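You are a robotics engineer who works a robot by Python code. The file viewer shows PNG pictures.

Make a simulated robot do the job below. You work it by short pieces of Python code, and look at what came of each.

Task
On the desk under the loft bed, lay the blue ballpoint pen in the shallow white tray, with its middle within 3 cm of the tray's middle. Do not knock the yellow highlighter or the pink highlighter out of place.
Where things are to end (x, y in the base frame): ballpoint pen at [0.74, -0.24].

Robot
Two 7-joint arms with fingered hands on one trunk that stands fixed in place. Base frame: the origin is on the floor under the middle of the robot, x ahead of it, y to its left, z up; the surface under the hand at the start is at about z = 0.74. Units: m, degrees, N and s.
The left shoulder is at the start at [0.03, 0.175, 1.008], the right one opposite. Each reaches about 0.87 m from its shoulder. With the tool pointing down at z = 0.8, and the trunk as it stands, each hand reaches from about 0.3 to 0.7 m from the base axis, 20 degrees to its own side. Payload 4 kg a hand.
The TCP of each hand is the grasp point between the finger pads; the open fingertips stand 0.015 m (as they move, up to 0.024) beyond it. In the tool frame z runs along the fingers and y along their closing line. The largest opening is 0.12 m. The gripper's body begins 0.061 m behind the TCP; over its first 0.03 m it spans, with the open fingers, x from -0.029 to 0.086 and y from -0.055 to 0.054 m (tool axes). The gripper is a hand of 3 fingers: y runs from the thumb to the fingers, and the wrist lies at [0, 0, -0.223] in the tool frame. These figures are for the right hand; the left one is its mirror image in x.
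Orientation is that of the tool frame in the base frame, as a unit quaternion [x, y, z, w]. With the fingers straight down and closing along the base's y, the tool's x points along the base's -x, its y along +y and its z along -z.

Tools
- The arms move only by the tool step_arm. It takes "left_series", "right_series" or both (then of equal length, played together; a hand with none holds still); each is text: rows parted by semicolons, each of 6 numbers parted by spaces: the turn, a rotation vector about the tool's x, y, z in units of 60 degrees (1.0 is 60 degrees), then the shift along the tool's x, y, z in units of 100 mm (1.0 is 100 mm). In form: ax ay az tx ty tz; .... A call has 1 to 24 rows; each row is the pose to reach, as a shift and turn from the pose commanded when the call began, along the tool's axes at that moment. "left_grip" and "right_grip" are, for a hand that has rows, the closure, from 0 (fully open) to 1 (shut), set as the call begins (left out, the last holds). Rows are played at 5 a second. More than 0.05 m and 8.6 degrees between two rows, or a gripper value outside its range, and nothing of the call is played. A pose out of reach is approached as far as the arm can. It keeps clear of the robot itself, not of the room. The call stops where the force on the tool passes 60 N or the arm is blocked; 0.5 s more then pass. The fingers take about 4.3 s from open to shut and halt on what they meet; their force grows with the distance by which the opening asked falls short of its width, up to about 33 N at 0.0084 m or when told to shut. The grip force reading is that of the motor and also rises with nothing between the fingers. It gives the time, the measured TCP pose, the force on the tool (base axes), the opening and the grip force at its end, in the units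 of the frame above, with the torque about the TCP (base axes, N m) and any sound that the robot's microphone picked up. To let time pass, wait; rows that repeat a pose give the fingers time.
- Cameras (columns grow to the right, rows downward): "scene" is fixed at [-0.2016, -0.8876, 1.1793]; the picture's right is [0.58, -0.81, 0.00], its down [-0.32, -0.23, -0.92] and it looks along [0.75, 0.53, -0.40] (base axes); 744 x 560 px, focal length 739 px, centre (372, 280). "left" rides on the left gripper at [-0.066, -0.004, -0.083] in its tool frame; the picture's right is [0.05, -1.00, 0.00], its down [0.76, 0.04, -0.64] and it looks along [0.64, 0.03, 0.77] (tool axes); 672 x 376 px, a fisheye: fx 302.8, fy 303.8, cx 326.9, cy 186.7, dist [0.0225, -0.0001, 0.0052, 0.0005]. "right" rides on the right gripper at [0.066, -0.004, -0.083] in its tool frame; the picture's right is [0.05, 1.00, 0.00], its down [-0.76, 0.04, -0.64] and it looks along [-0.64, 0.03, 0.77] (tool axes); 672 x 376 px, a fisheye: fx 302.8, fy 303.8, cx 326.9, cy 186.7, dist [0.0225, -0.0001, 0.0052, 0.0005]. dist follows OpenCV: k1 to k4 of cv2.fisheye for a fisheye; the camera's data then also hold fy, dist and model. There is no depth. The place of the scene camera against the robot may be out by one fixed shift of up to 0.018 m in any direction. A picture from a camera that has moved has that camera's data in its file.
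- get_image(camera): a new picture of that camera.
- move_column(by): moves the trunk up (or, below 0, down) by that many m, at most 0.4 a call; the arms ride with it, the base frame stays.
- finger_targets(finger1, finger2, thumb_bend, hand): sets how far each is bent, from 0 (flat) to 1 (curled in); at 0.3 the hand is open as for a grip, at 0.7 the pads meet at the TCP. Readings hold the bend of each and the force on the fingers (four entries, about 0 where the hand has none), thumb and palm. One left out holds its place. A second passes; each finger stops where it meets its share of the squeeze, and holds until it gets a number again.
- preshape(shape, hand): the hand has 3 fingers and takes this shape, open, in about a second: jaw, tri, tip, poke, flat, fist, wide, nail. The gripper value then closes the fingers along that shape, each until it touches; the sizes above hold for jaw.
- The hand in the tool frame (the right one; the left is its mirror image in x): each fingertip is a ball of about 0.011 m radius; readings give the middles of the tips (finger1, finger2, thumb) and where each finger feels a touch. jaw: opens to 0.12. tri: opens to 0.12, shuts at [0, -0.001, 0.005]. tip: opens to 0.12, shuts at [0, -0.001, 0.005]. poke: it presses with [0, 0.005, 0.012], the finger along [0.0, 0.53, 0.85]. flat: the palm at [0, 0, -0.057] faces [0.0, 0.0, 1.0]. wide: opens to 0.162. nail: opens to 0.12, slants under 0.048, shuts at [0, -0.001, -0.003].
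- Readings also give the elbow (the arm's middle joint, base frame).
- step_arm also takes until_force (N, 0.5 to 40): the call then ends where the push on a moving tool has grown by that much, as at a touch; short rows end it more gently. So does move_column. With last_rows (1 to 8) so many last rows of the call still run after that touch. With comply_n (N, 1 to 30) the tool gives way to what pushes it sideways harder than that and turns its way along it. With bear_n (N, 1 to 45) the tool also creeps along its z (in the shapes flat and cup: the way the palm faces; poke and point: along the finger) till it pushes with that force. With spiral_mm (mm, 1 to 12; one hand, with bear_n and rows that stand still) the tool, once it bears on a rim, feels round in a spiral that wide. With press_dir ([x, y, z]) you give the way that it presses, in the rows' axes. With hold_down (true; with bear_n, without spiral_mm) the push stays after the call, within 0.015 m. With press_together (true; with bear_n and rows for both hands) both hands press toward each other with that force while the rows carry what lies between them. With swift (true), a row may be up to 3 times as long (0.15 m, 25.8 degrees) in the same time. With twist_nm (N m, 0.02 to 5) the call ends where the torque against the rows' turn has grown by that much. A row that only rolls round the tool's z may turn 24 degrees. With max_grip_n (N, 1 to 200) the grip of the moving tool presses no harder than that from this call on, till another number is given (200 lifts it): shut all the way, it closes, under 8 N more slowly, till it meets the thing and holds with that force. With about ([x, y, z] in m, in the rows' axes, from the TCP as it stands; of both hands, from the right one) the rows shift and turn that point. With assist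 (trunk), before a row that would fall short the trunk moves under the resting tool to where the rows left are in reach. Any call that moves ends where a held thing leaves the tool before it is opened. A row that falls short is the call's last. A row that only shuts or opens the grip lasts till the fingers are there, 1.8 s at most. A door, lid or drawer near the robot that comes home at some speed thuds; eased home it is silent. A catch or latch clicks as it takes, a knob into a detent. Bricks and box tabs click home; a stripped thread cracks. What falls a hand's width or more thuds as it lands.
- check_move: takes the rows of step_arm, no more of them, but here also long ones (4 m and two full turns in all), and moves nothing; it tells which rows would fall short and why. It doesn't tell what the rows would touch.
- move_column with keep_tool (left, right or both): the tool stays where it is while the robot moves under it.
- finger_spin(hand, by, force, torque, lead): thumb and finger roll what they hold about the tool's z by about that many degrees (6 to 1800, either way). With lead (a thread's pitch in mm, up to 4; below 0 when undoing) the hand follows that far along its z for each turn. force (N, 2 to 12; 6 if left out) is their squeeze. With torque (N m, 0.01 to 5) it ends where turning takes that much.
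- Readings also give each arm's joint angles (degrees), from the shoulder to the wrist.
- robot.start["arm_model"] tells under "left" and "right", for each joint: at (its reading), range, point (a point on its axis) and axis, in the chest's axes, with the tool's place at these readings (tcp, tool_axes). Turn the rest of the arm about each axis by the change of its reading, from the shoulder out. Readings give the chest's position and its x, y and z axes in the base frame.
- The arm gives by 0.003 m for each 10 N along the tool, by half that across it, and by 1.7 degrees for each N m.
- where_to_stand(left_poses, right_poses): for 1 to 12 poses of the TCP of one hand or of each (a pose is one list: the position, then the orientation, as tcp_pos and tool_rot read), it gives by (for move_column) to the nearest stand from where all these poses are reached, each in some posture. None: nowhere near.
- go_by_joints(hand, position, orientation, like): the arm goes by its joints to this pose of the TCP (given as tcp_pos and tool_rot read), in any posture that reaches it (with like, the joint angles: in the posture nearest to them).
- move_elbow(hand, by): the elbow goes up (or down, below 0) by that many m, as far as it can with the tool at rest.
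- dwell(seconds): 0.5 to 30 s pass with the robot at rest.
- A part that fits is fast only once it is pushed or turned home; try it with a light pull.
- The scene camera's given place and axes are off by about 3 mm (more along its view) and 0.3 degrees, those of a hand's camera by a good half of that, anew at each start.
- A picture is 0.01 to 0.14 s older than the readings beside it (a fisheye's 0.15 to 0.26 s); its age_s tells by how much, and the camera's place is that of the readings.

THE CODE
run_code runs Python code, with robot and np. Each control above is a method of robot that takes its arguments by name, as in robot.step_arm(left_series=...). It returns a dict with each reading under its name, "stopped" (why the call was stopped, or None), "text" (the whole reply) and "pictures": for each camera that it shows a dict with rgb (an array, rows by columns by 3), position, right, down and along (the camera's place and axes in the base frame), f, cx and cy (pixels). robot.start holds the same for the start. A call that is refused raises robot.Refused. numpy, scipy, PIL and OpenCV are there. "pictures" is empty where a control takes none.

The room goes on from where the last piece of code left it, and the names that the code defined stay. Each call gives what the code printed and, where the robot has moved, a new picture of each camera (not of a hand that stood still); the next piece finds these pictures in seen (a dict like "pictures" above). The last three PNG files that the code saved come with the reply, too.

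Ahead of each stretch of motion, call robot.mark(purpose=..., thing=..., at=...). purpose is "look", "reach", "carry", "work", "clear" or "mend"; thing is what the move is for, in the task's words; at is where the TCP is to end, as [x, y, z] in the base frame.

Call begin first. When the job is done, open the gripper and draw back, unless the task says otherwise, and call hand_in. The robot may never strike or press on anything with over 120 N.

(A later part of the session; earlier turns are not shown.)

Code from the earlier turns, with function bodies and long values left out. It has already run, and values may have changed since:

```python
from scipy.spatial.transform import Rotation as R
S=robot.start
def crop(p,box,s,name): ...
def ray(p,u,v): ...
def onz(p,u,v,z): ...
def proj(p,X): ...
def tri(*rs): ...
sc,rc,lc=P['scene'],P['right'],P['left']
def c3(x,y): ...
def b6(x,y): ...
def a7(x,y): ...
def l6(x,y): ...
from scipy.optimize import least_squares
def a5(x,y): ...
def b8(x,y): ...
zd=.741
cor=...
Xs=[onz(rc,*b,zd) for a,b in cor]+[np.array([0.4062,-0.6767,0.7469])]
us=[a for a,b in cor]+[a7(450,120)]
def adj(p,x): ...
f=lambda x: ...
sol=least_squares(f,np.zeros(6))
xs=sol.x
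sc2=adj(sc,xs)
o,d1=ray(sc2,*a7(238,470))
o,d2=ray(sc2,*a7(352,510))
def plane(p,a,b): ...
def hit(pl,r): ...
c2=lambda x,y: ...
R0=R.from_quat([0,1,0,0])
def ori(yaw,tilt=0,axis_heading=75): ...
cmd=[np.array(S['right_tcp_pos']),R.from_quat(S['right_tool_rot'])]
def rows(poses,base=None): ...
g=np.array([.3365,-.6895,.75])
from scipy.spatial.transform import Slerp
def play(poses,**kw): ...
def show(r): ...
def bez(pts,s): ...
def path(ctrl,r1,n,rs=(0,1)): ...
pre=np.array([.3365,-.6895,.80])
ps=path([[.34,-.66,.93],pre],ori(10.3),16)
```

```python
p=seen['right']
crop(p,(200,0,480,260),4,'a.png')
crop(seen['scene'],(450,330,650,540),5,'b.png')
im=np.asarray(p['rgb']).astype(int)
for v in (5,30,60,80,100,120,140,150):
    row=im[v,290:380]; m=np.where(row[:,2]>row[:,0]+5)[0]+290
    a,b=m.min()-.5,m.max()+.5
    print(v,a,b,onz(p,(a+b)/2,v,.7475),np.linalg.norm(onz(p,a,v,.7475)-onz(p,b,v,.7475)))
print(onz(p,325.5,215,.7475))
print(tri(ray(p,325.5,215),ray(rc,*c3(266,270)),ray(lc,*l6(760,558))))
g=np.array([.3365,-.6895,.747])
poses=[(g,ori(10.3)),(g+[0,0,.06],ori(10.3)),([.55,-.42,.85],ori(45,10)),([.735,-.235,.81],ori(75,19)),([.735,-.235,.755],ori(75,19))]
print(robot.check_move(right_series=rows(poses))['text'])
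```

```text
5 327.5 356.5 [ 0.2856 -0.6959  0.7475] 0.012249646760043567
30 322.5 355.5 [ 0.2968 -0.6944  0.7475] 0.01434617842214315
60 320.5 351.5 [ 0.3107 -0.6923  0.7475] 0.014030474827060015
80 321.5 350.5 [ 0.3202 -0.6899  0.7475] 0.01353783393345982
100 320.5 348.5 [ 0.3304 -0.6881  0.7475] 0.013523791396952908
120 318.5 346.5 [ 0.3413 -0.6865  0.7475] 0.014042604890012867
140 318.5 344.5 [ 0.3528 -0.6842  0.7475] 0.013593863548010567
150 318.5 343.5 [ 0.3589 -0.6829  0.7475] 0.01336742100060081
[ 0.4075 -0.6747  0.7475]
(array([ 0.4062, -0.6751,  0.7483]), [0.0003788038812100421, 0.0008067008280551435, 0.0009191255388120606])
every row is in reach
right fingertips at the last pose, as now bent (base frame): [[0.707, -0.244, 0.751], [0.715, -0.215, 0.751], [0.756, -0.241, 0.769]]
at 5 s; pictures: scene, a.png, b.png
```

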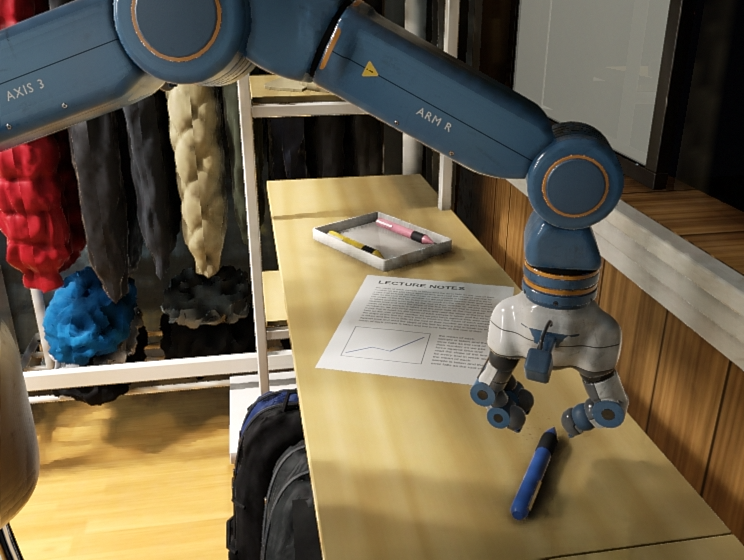

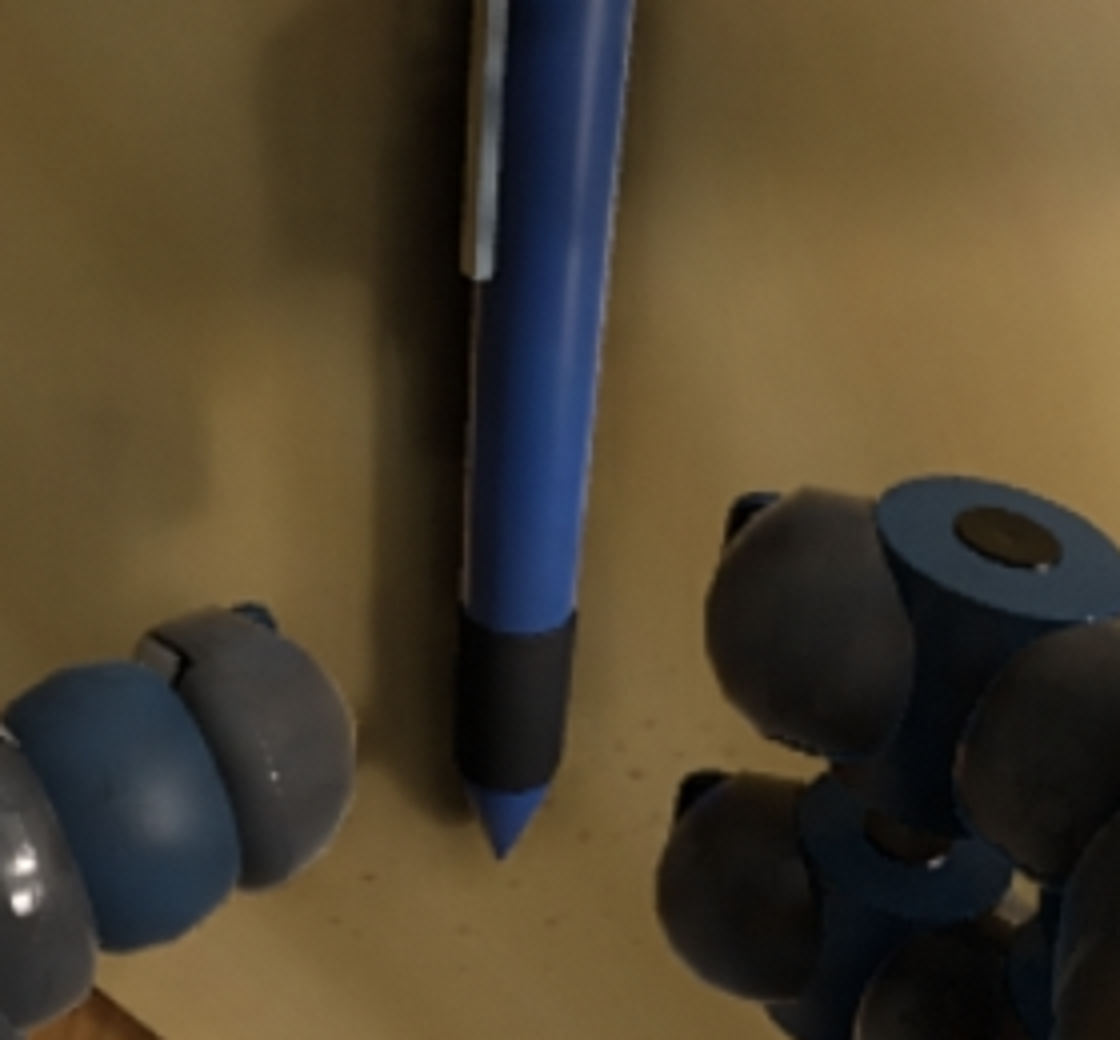

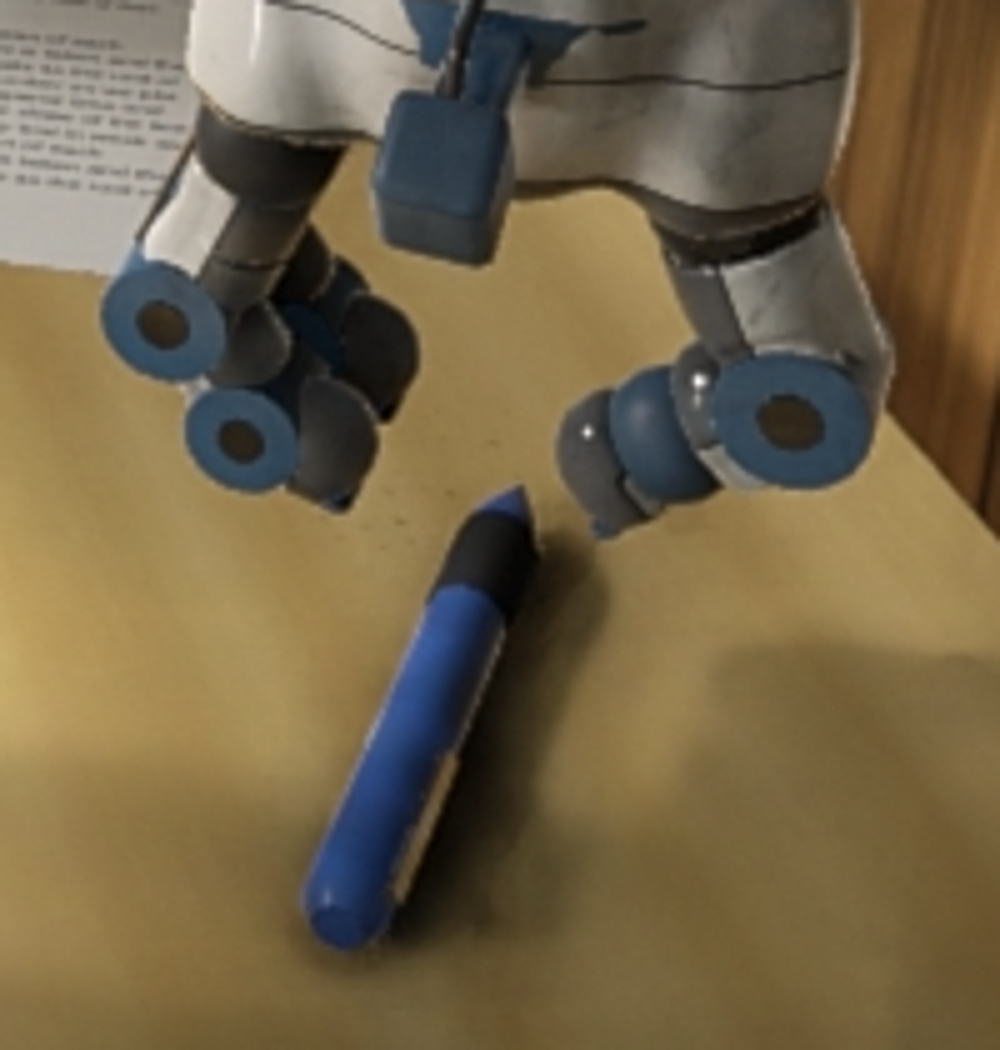

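```python
g=np.array([.334,-.6870,.759])
robot.mark(purpose='reach',thing='blue ballpoint pen',at=[.334,-.687,.751])
r=play(path([g],ori(10.3),6))
r=play([(g-[0,0,.002*i],ori(10.3)) for i in range(1,8)],until_force=3)
```

```text
stopped: None
time_s: 6.3
right_tcp_pos: [0.3345, -0.687, 0.7584]
right_tool_rot: [-0.089, 0.996, 0.002, 0.001]
right_wrist_force: [-0.9, -0.5, 0.8]
right_wrist_torque: [-0.04, -0.01, -0.02]
right_gripper_width: 0.0275
right_finger_force: 0.1
right_shape: nail
right_bend: [0.67, 0.67, 0.55]
right_finger forces: [0.0, 0.0, 0.0, 0.0, 0.0, 0.0]
right_fingertips: [[0.0153, 0.024, -0.0035], [-0.0155, 0.024, -0.0032], [0.0004, -0.0263, -0.0043]]
right_joint angles: [46.5, 49.9, -25.5, 57.2, 11.3, 58.2, -165.1]
right_elbow: [0.2085, -0.4382, 1.1146]
right joints allow a turn about the tool's z of: [360.0, -20.0]
trunk travel left (down, up): [-0.069, 0.471]
chest position: [0.0008, 0.0002, 1.0066]
chest axes: [[1.0, 0.0001, -0.0003], [-0.0001, 1.0, 0.0001], [0.0003, -0.0001, 1.0]]
stopped: stopped in row 7 (right hand): the force on the tool changed by as much as was asked; the commanded pose now lies on the row's line, as far along as the tool got
time_s: 8.3
right_tcp_pos: [0.3352, -0.6895, 0.749]
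right_tool_rot: [-0.089, 0.996, 0.0, 0.001]
right_wrist_force: [0.9, -0.4, 1.3]
right_wrist_torque: [-0.02, -0.01, 0.02]
right_gripper_width: 0.0273
right_finger_force: 0.0
right_shape: nail
right_bend: [0.67, 0.67, 0.54]
right_finger forces: [0.0, 0.1, 0.0, 0.1, 1.3, 0.0]
right_fingertips: [[0.0153, 0.024, -0.0035], [-0.0155, 0.024, -0.0032], [0.0004, -0.0263, -0.0043]]
right_touch: [-, -, [0.0002, -0.0228, 0.0087]]
right_joint angles: [47.0, 51.1, -25.1, 56.5, 11.3, 57.5, -165.1]
right_elbow: [0.2103, -0.4403, 1.105]
right joints allow a turn about the tool's z of: [360.0, -20.0]
trunk travel left (down, up): [-0.069, 0.471]
chest position: [0.0008, 0.0003, 1.0066]
chest axes: [[1.0, 0.0, -0.0003], [0.0, 1.0, -0.0001], [0.0003, 0.0001, 1.0]]
stopped in row 7 (right hand): the force on the tool changed by as much as was asked; the commanded pose now lies on the row's line, as far along as the tool got
at 8 s; pictures: scene, right
```

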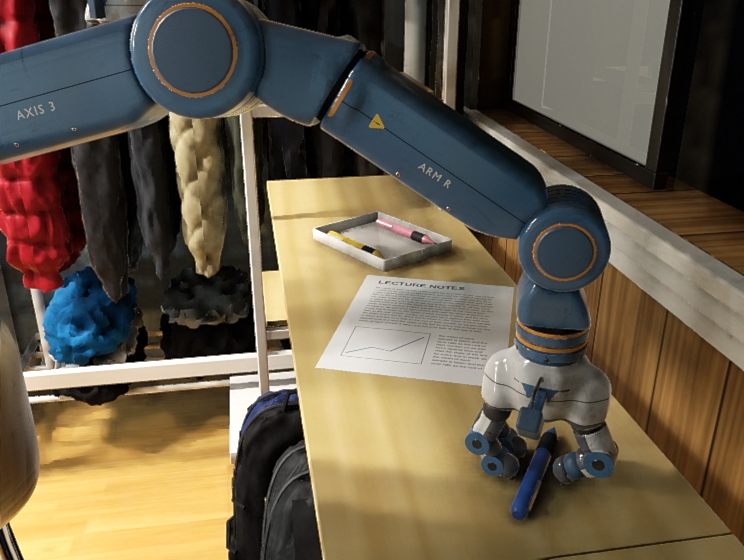

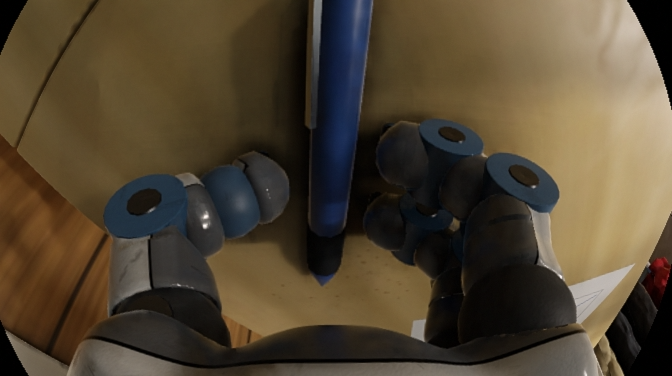

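```python
r=robot.step_arm(right_series='0 0 0 0 0 0',right_grip=1,max_grip_n=5,bear_n=3); show(r)
```

```text
stopped: None
time_s: 9.9
right_tcp_pos: [0.3339, -0.6872, 0.7489]
right_tool_rot: [-0.089, 0.996, 0.001, 0.001]
right_wrist_force: [-0.4, 0.3, 1.2]
right_wrist_torque: [-0.03, 0.01, -0.02]
right_gripper_width: 0.0086
right_finger_force: 4.9
right_shape: nail
right_bend: [0.78, 0.78, 0.62]
right_finger forces: [1.6, 1.6, 0.0, 0.0, 2.9, 0.0]
right_fingertips: [[0.0152, 0.014, -0.0039], [-0.0149, 0.0129, -0.0035], [-0.0001, -0.0155, -0.0047]]
right_touch: [[0.0153, 0.005, 0.0013], [-0.0153, 0.0061, 0.0003], [0.0002, -0.0075, -0.0001]]
right_joint angles: [46.9, 50.9, -25.1, 56.8, 11.3, 57.5, -165.1]
right_elbow: [0.2075, -0.4379, 1.1065]
right joints allow a turn about the tool's z of: [360.0, -20.0]
trunk travel left (down, up): [-0.069, 0.471]
chest position: [0.0007, 0.0004, 1.0066]
chest axes: [[1.0, 0.0, -0.0002], [0.0, 1.0, -0.0002], [0.0002, 0.0002, 1.0]]
at 10 s; pictures: scene, right
```

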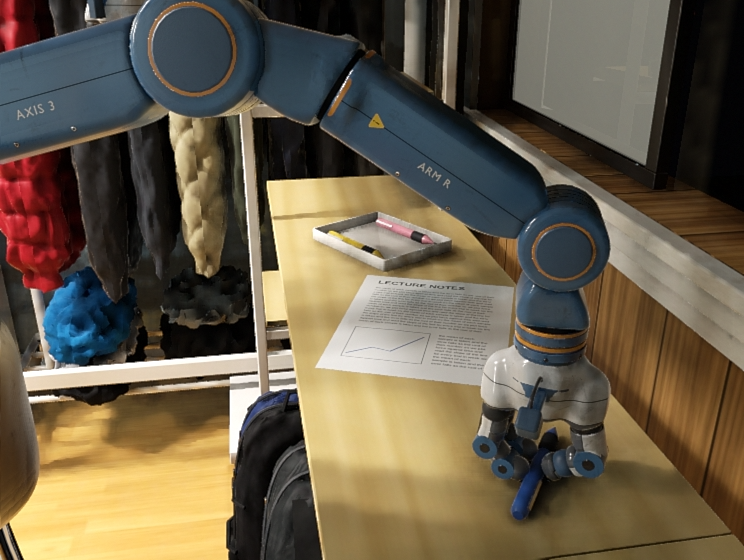

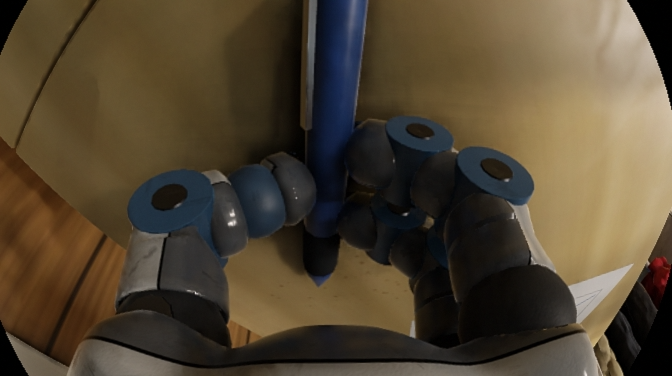

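```python
cmd[0]=np.array([.334,-.687,.7482])
robot.mark(purpose='carry',thing='blue ballpoint pen',at=[.74,-.237,.757])
g=cmd[0].copy()
r=play([(g+[0,0,z],ori(10.3)) for z in(.005,.013,.021,.029,.037,.045)])
crop(seen['scene'],(450,330,650,540),5,'b.png')
crop(robot.get_image(camera='right')['pictures']['right'],(200,0,480,300),4,'a.png')
crop(robot.get_image(camera='scene')['pictures']['scene'],(450,330,650,540),5,'b.png')
```

```text
stopped: None
time_s: 11.6
right_tcp_pos: [0.3342, -0.688, 0.7932]
right_tool_rot: [-0.089, 0.996, 0.001, 0.001]
right_wrist_force: [-0.5, -0.4, -0.7]
right_wrist_torque: [0.0, 0.03, -0.02]
right_gripper_width: 0.0073
right_finger_force: 4.9
right_shape: nail
right_bend: [0.78, 0.78, 0.62]
right_finger forces: [1.1, 1.2, 0.0, 0.1, 1.9, 0.0]
right_fingertips: [[0.0152, 0.014, -0.0039], [-0.0152, 0.0142, -0.0027], [-0.0001, -0.0151, -0.0057]]
right_touch: [[0.0162, 0.0049, 0.0041], [-0.0151, 0.0052, 0.0041], [0.0001, -0.0053, 0.0003]]
right_joint angles: [45.7, 46.5, -25.4, 57.2, 9.8, 61.5, -164.4]
right_elbow: [0.2038, -0.4325, 1.1315]
right joints allow a turn about the tool's z of: [360.0, -10.0]
trunk travel left (down, up): [-0.069, 0.471]
chest position: [0.0009, 0.0002, 1.0066]
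chest axes: [[1.0, 0.0, -0.0004], [0.0, 1.0, 0.0001], [0.0004, -0.0001, 1.0]]
at 12 s; pictures: scene, right, a.png, b.png
```

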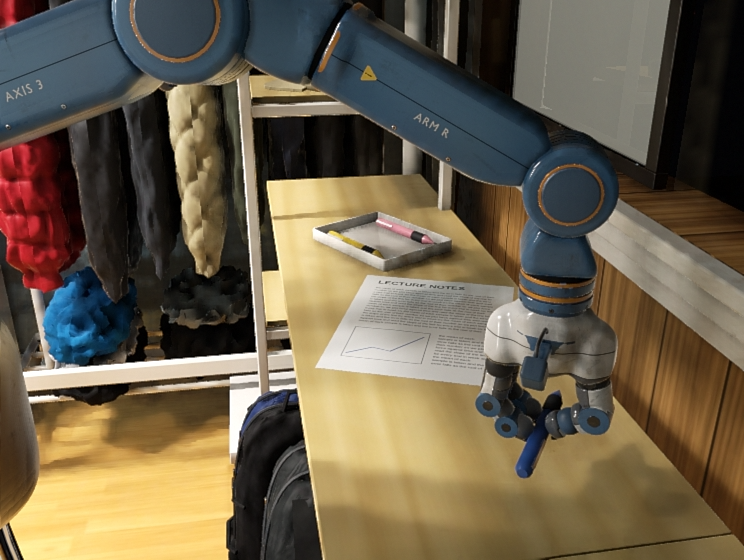

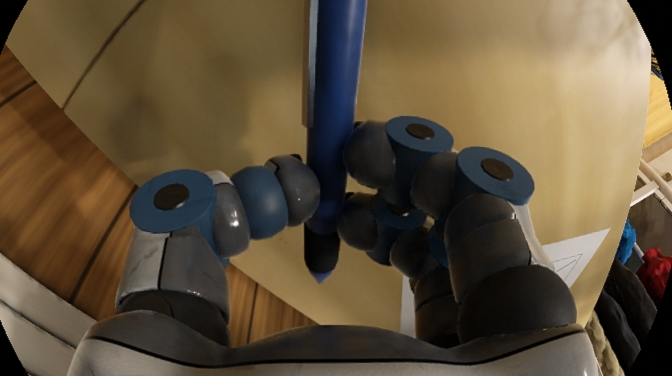

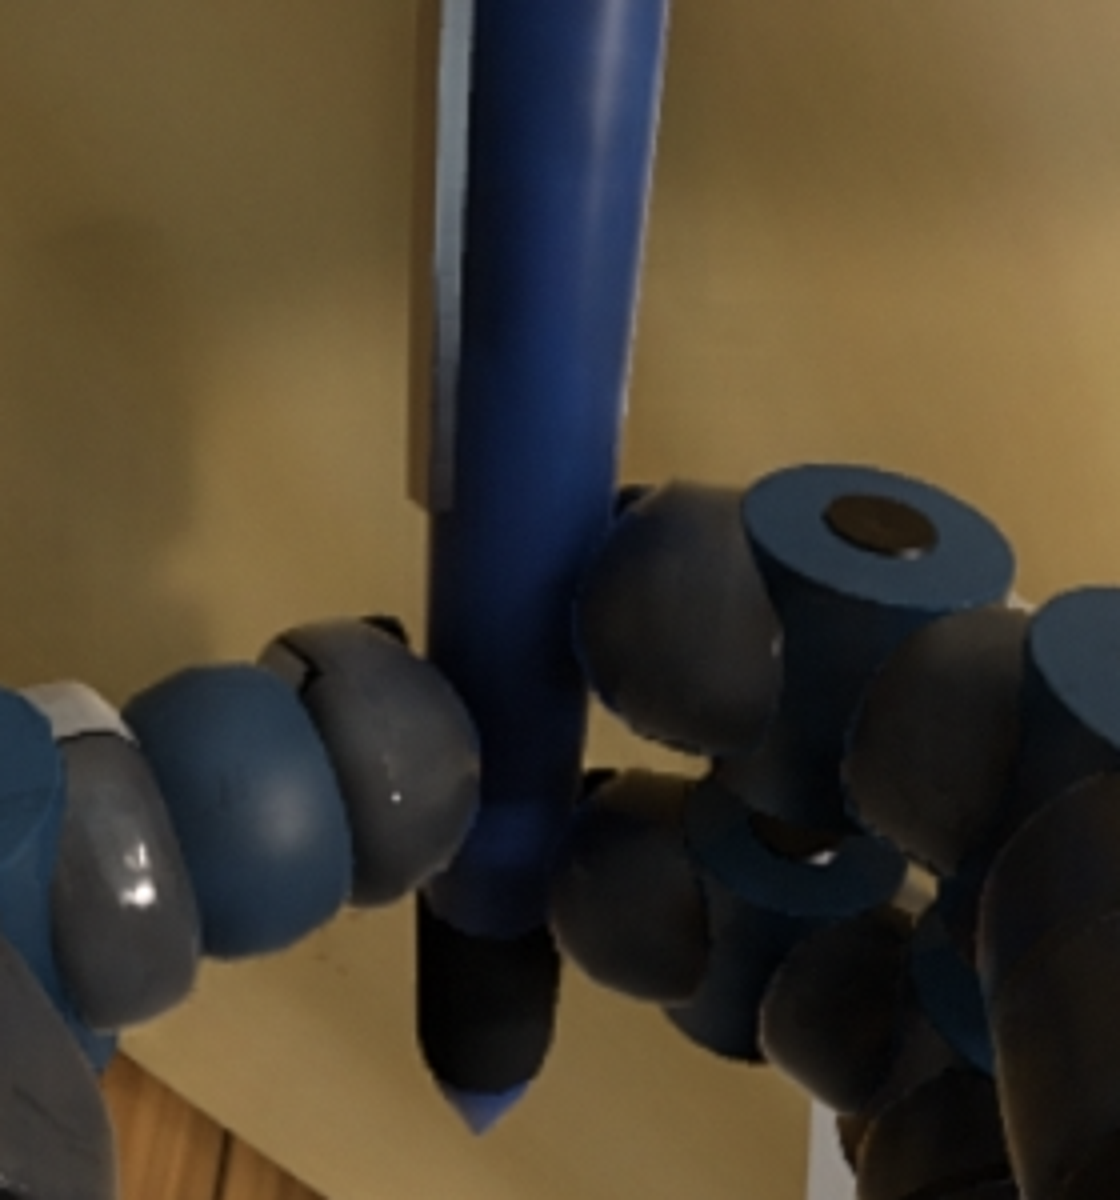

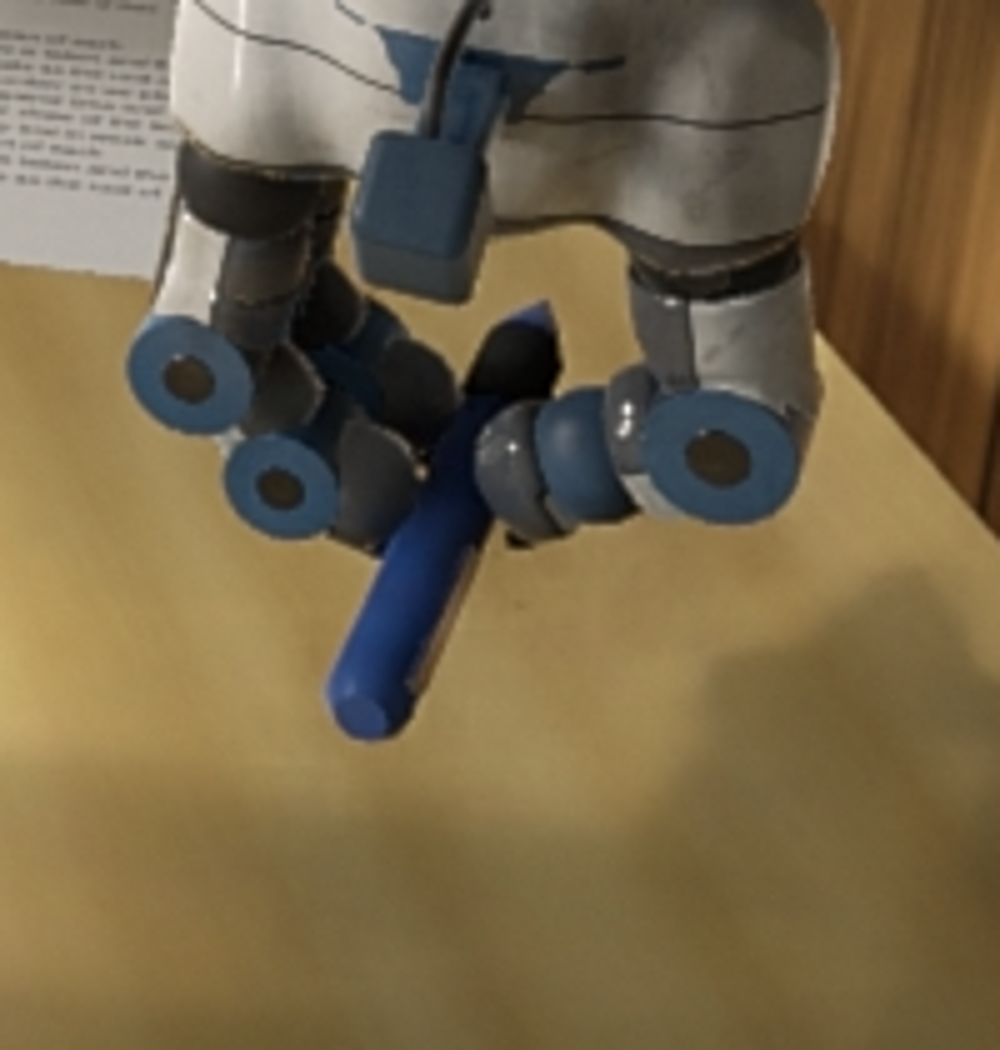

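```python
g1=robot.get_image(camera='right'); p=g1['pictures']['right']
T=np.array(r['right_tcp_pos']);Q=R.from_quat(r['right_tool_rot'])
s5=lambda x,y:(450+(x+.5)/5-.5,330+(y+.5)/5-.5)
r4=lambda x,y:(200+(x+.5)/4-.5,(y+.5)/4-.5)
tl=lambda X:Q.inv().apply(X-T)
for k,a,b in [('distal',s5(281,487),r4(880,525)),('middle',s5(189,378),(494,168)),('thumb',s5(718,458),(171,196)),('pen tip',s5(546,300),r4(478,1137))]:
    X,e=tri(ray(sc2,*a),ray(p,*b));print(k,tl(X),e, 'mm/px(5x)',((X-sc2['position'])@sc2['along'])/739.2/5*1000)
def ontx(p,u,v,x):
    o,d=ray(p,u,v);o=tl(o);d=Q.inv().apply(d);return o+d*(x-o[0])/d[0]
print('pen end',ontx(sc2,*s5(362,715),.069))
for x in(.026,.029):
  print(x,'distal',[ontx(p,*r4(*q),x) for q in[(880,525),(742,512),(1014,565),(870,466),(890,612)]])
  print('middle',[ontx(p,*q,x) for q in[(494,168),(457,158),(534,190)]])
print('thumb',[ontx(p,*q,.014) for q in[(171,196),(130,215),(214,190),(168,171),(172,232)]])
crop(p,(100,90,560,330),3,'a.png')
```

```text
distal [ 0.0255  0.0247 -0.0083] [0.0010234455790767026, 0.0010234455790769704] mm/px(5x) 0.17477781817600999
middle [ 0.0268  0.0413 -0.0265] [0.0003140057151818563, 0.000314005715181728] mm/px(5x) 0.1742488822016117
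thumb [ 0.0089 -0.0461 -0.0234] [0.00033707261177001995, 0.00033707261176993777] mm/px(5x) 0.1694697009985794
pen tip [-0.0939  0.0004  0.0154] [0.00026241041845950433, 0.0002624104184592685] mm/px(5x) 0.2016454541051045
pen end [ 0.069  -0.0026  0.0014]
0.026 distal [array([ 0.026 ,  0.0252, -0.0097]), array([ 0.026 ,  0.015 , -0.0094]), array([ 0.026 ,  0.0344, -0.0138]), array([ 0.026 ,  0.0269, -0.0002]), array([ 0.026 ,  0.0229, -0.0212])]
middle [array([ 0.026 ,  0.0423, -0.0257]), array([ 0.026 ,  0.0324, -0.0225]), array([ 0.026 ,  0.0512, -0.034 ])]
0.029 distal [array([ 0.029 ,  0.023 , -0.0153]), array([ 0.029 ,  0.0137, -0.015 ]), array([ 0.029 ,  0.0315, -0.0191]), array([ 0.029 ,  0.0246, -0.0064]), array([ 0.029 ,  0.0209, -0.0259])]
middle [array([ 0.029 ,  0.0389, -0.0301]), array([ 0.029 ,  0.0297, -0.0271]), array([ 0.029 ,  0.047 , -0.0378])]
thumb [array([ 0.014 , -0.0423, -0.0284]), array([ 0.014 , -0.0516, -0.0365]), array([ 0.014 , -0.0307, -0.0251]), array([ 0.014 , -0.0479, -0.0177]), array([ 0.014 , -0.0371, -0.0407])]
at 12 s; pictures: a.png
```

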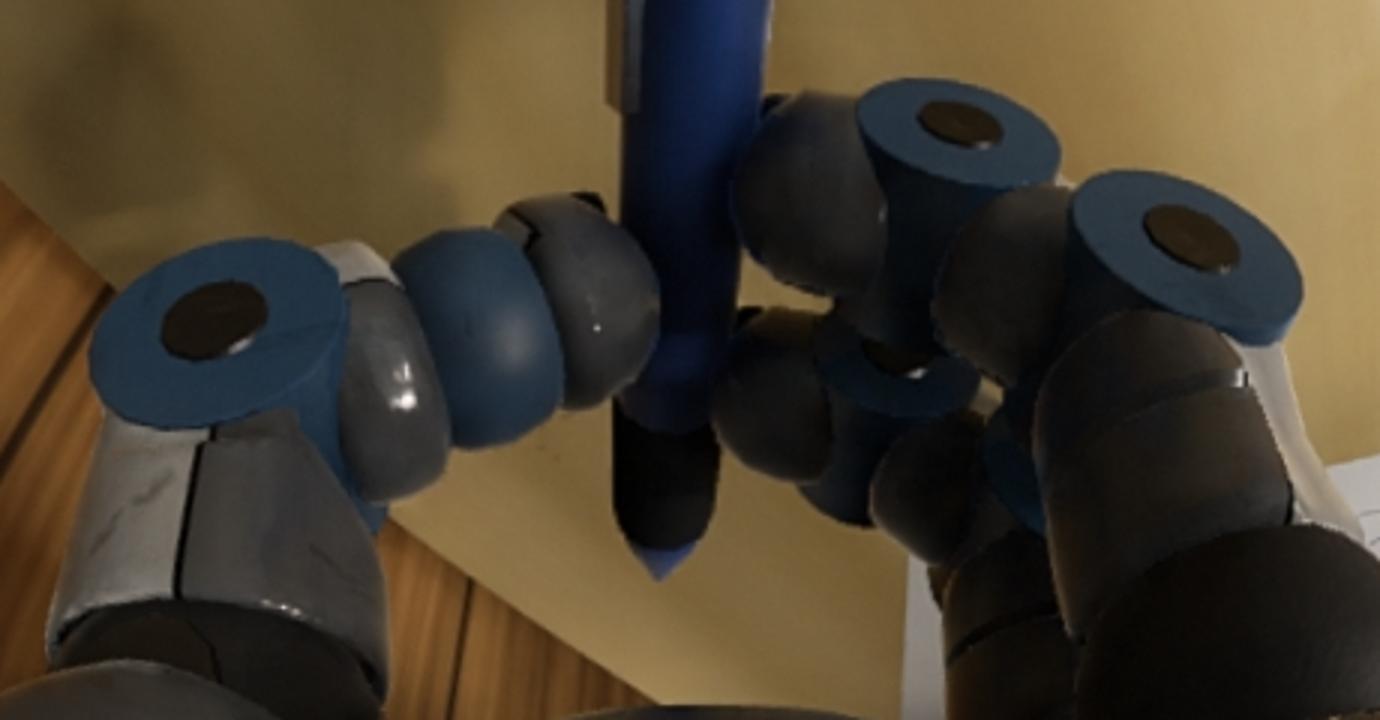

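```python
hov=np.array([.746,-.237,.797]); Rp=ori(75,22)
ps=path([[.36,-.64,.86],[.69,-.28,.87],hov],Rp,24)
c=robot.check_move(right_series=rows(ps))['text'];print(c)
c2_=robot.check_move(right_series=rows(ps[3::4]+[(hov-[0,0,.04],Rp)]))['text'];print(c2_)
if c.startswith('every') and c2_.startswith('every'):
    robot.mark(purpose='carry',thing='blue ballpoint pen',at=[.746,-.237,.76])
    r=play(ps)
    crop(robot.get_image(camera='scene')['pictures']['scene'],(290,150,480,290),6,'b.png')
    ph=robot.get_image(camera='right')['pictures']['right']; crop(ph,(80,0,580,340),3,'a.png')
```

```text
every row is in reach
right fingertips at the last pose, as now bent (base frame): [[0.727, -0.248, 0.797], [0.735, -0.219, 0.796], [0.756, -0.241, 0.809]]
every row is in reach
right fingertips at the last pose, as now bent (base frame): [[0.727, -0.248, 0.757], [0.735, -0.219, 0.756], [0.757, -0.241, 0.769]]
stopped: stopped in row 5 (right hand): the held thing left the tool; the commanded pose is now the measured one
time_s: 12.9
right_tcp_pos: [0.3613, -0.6513, 0.818]
right_tool_rot: [-0.137, 0.99, -0.015, 0.013]
right_wrist_force: [-0.8, -0.4, -0.3]
right_wrist_torque: [-0.03, -0.02, 0.01]
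right_gripper_width: 0.0002
right_finger_force: 3.0
right_shape: nail
right_bend: [0.78, 0.78, 0.65]
right_finger forces: [0.1, 0.0, 0.0, 0.0, 0.1, 0.0]
right_fingertips: [[0.0147, 0.0088, -0.0011], [-0.0155, 0.0089, -0.0015], [-0.0002, -0.0106, -0.0039]]
right_joint angles: [39.1, 40.0, -25.0, 67.3, 6.6, 56.3, -164.9]
right_elbow: [0.2061, -0.4066, 1.173]
right joints allow a turn about the tool's z of: [360.0, -20.0]
trunk travel left (down, up): [-0.069, 0.471]
chest position: [0.0009, 0.0003, 1.0066]
chest axes: [[1.0, 0.0, -0.0004], [0.0, 1.0, 0.0], [0.0004, 0.0, 1.0]]
stopped in row 5 (right hand): the held thing left the tool; the commanded pose is now the measured one
at 13 s; pictures: scene, right, b.png, a.png
```

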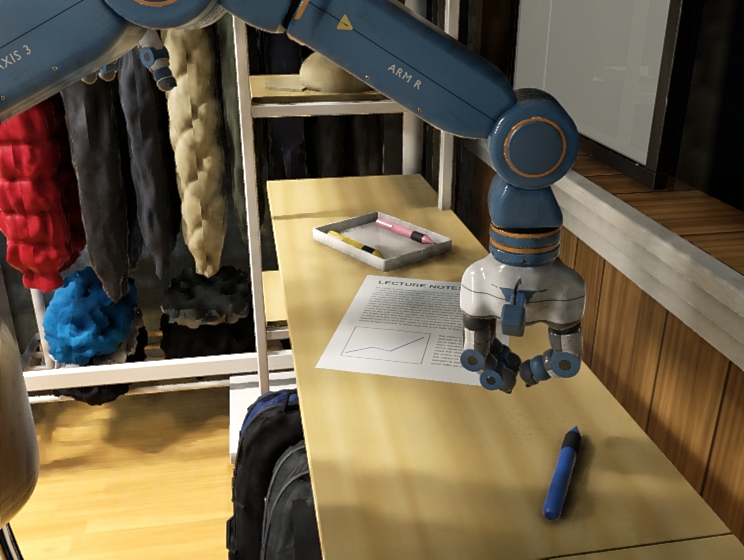

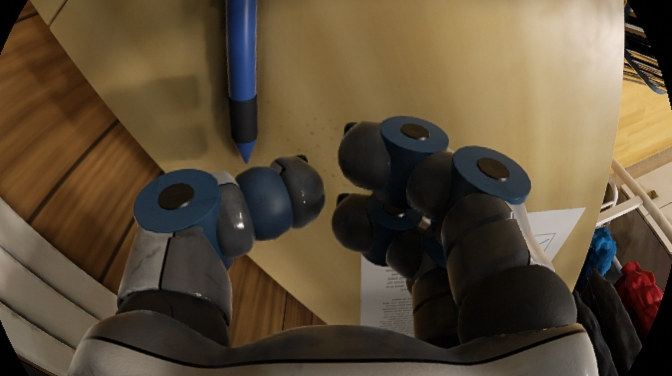

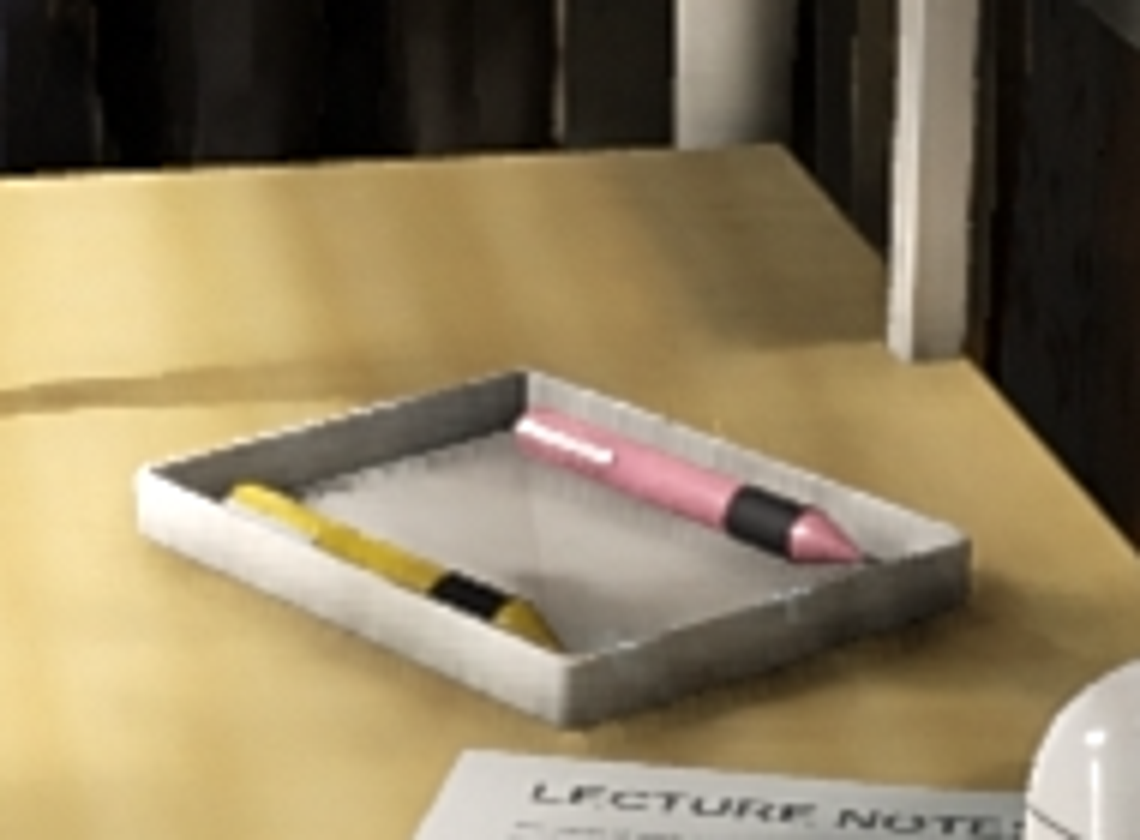

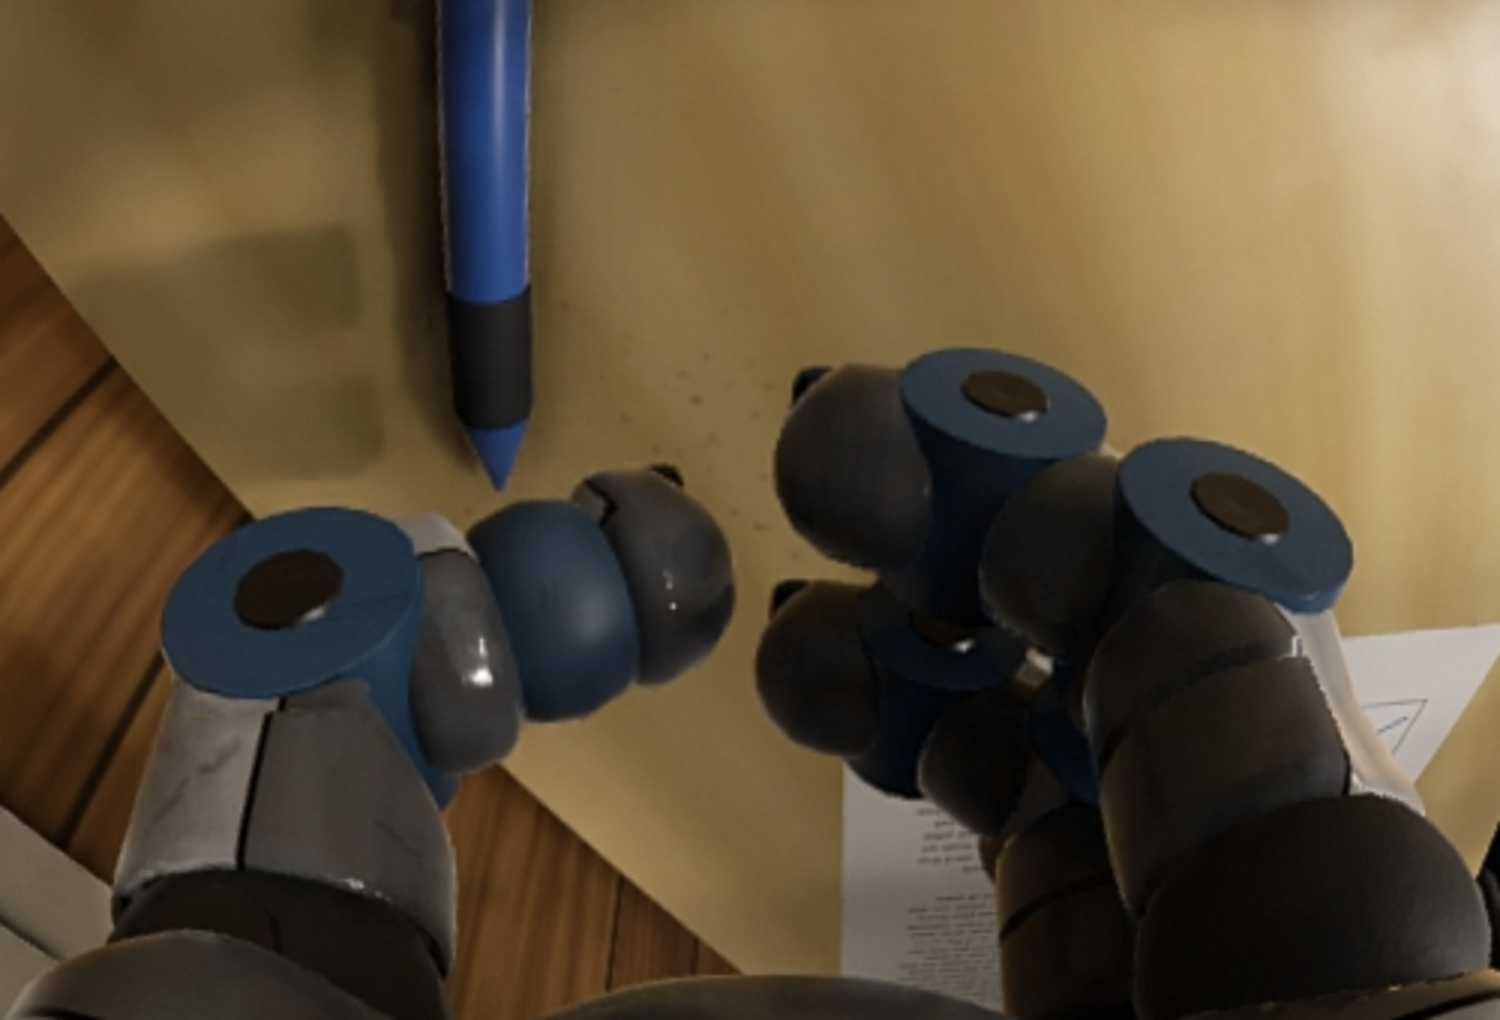

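```python
cmd[0]=np.array(r['right_tcp_pos']);cmd[1]=R.from_quat(r['right_tool_rot'])
T,Q=cmd[0].copy(),cmd[1]
def avg(cam,n=4):
    ps=[robot.get_image(camera=cam)['pictures'][cam] for i in range(n)]
    q=dict(ps[-1]);q['rgb']=np.mean([p['rgb'] for p in ps],axis=0);return q
def bright(p,g=.55):
    q=dict(p);q['rgb']=255*(np.asarray(p['rgb'])/255.)**g;return q
ph=avg('right');s=avg('scene');l=avg('left')
crop(bright(ph),(200,100,470,270),5,'a.png')
crop(bright(s),(450,310,600,410),9,'b.png')
crop(bright(s),(520,410,600,530),8,'c.png')
a3=lambda x,y:(80+(x+.5)/3-.5,(y+.5)/3-.5)
for q in[(500,490),(488,295),(485,150),(484,5)]: print(onz(ph,*a3(*q),.7475))
print(onz(sc2,577,425.5,.7475),onz(sc2,551,515,.7475))
```

```text
[ 0.4242 -0.6882  0.7475]
[ 0.3793 -0.6985  0.7475]
[ 0.3517 -0.7046  0.7475]
[ 0.3268 -0.7104  0.7475]
[ 0.4209 -0.6955  0.7475] [ 0.2831 -0.7254  0.7475]
at 13 s; pictures: a.png, b.png, c.png
```

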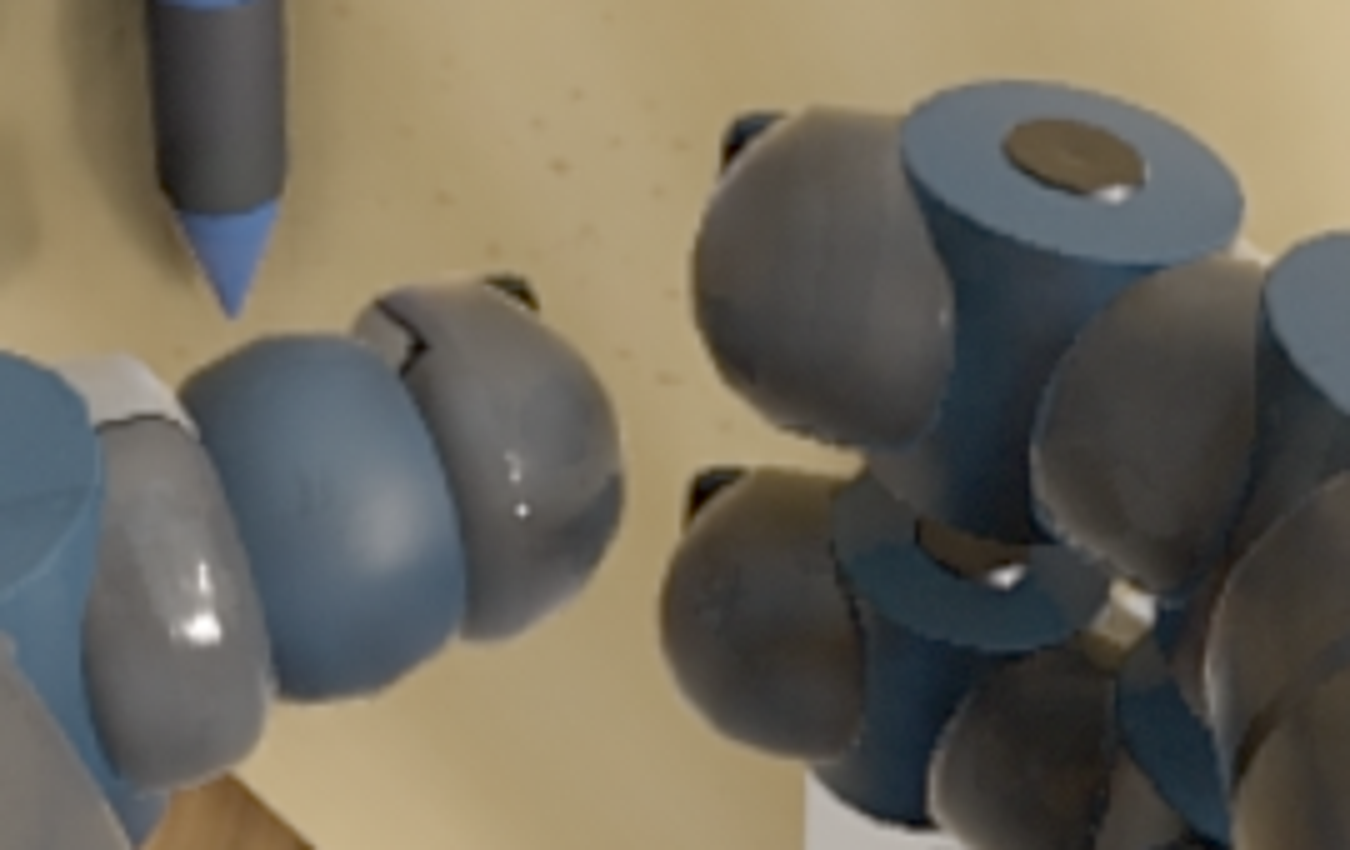

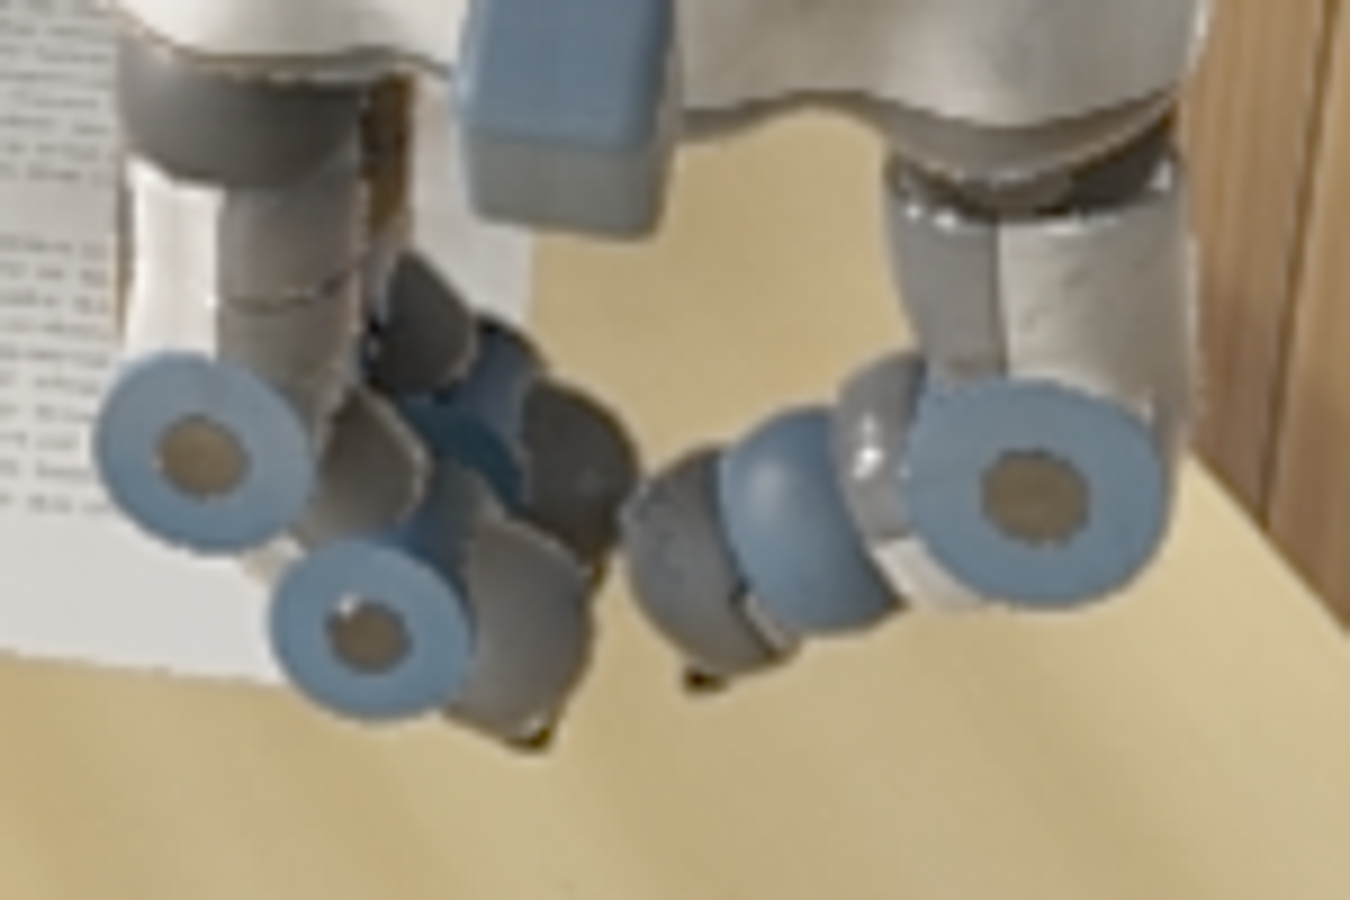

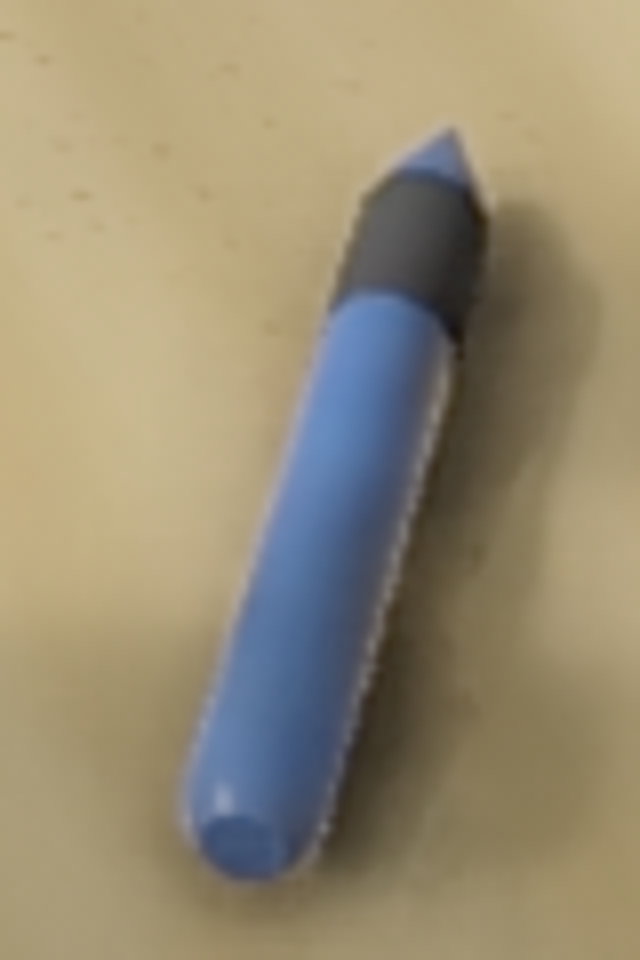

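```python
g1=robot.get_image(camera='right');print(g1['text']);print({k:v for k,v in g1['pictures']['right'].items() if k!='rgb'})
crop(bright(l),(560,40,672,220),6,'c.png')
print('cam in tool',tl(ph['position']))
c8=lambda x,y:(520+(x+.5)/8-.5,410+(y+.5)/8-.5)
print(onz(sc2,*c8(452,127),.7472),onz(sc2,*c8(242,846),.7475))
# hand camera in the tool frame
T0,Q0=np.array(S['right_tcp_pos']),R.from_quat(S['right_tool_rot'])
ct=dict(rc);ct['position']=Q0.inv().apply(rc['position']-T0)
for k in('right','down','along'):ct[k]=Q0.inv().apply(rc[k])
print(ct['position'])
def otx(u,v,x):
    o,d=ray(ct,u,v);return o+d*(x-o[0])/d[0]
h5=lambda x,y:(200+(x+.5)/5-.5,100+(y+.5)/5-.5)
s9=lambda x,y:(450+(x+.5)/9-.5,310+(y+.5)/9-.5)
def rayt(p,u,v):
    o,d=ray(p,u,v);return tl(o),Q.inv().apply(d)
for k,a,b in[('distal',s9(370,635),h5(1073,155)),('thumbdisc',s9(1036,495),(176,195.5)),('f nail',s9(540,748),h5(735,120)),('t nail',s9(692,688),h5(525,280))]:
    print(k,tri(rayt(sc2,*a),ray(ct,*b)))
o,d=ray(ct,*h5(735,120));o2,d2=ray(ct,*h5(695,473));print('nail by f1/f2',tri((o,d),(o2+[.0302,0,0],d2)))
for x in(.019,.021,.023):print('fnail',otx(*h5(735,120),x),'tnail',otx(*h5(525,280),x-.015))
for c,q in[([0.0147,0.0088,-0.0011],(692,270)),([-0.0155,0.0089,-0.0015],(658,610)),([-0.0002,-0.0106,-0.0039],(626,480))]:
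    o,d=ray(ct,*h5(*q));print('radius',np.linalg.norm(np.cross(np.array(c)-o,d)),(proj(ct,c)-[200,100]+.5)*5)
print('open jaw distal',otx(533,144,.026),'middle',otx(549,186,.0268),'thumb',otx(133,204,.011))
```

```text
taken
{'position': array([ 0.2968, -0.6711,  0.8998]), 'right': array([-0.324 ,  0.9455, -0.0342]), 'down': array([0.7035, 0.2649, 0.6594]), 'along': array([ 0.6325,  0.1897, -0.751 ]), 'f': 302.8, 'cx': 326.9, 'cy': 186.7, 'fy': 303.8, 'dist': array([ 0.0225, -0.0001,  0.0052,  0.0005]), 'model': 'fisheye', 'age_s': 0.231}
cam in tool [ 0.0657 -0.0043 -0.0831]
[ 0.4209 -0.6945  0.7472] [ 0.2822 -0.7247  0.7475]
[ 0.0671 -0.0048 -0.0847]
distal (array([ 0.0272,  0.0206, -0.0101]), [0.0018615520433246295, 0.001861552043324643])
thumbdisc (array([ 0.0131, -0.0437, -0.0273]), [0.00015643858166419623, 0.00015643858166420696])
f nail (array([0.0183, 0.0037, 0.0067]), [0.0009062631338732106, 0.000906263133873215])
t nail (array([ 0.005 , -0.0099,  0.0056]), [0.000561801433834255, 0.0005618014338342711])
nail by f1/f2 (array([0.0212, 0.004 , 0.0015]), [8.682390390603778e-05, 8.68239039060416e-05])
fnail [0.019  0.0045 0.0056] tnail [ 0.004  -0.0095  0.0073]
fnail [0.021  0.0041 0.0019] tnail [ 0.006  -0.0094  0.0044]
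fnail [ 0.023   0.0037 -0.0019] tnail [ 0.008  -0.0092  0.0015]
radius 0.007515074571840124 [800.2703 231.2599]
radius 0.008214080127134721 [753.8158 564.6133]
radius 0.009701822467679587 [499.7308 421.5501]
open jaw distal [ 0.026   0.0675 -0.0089] middle [ 0.0268  0.0577 -0.0326] thumb [ 0.011  -0.0579 -0.0296]
at 13 s; pictures: c.png
```

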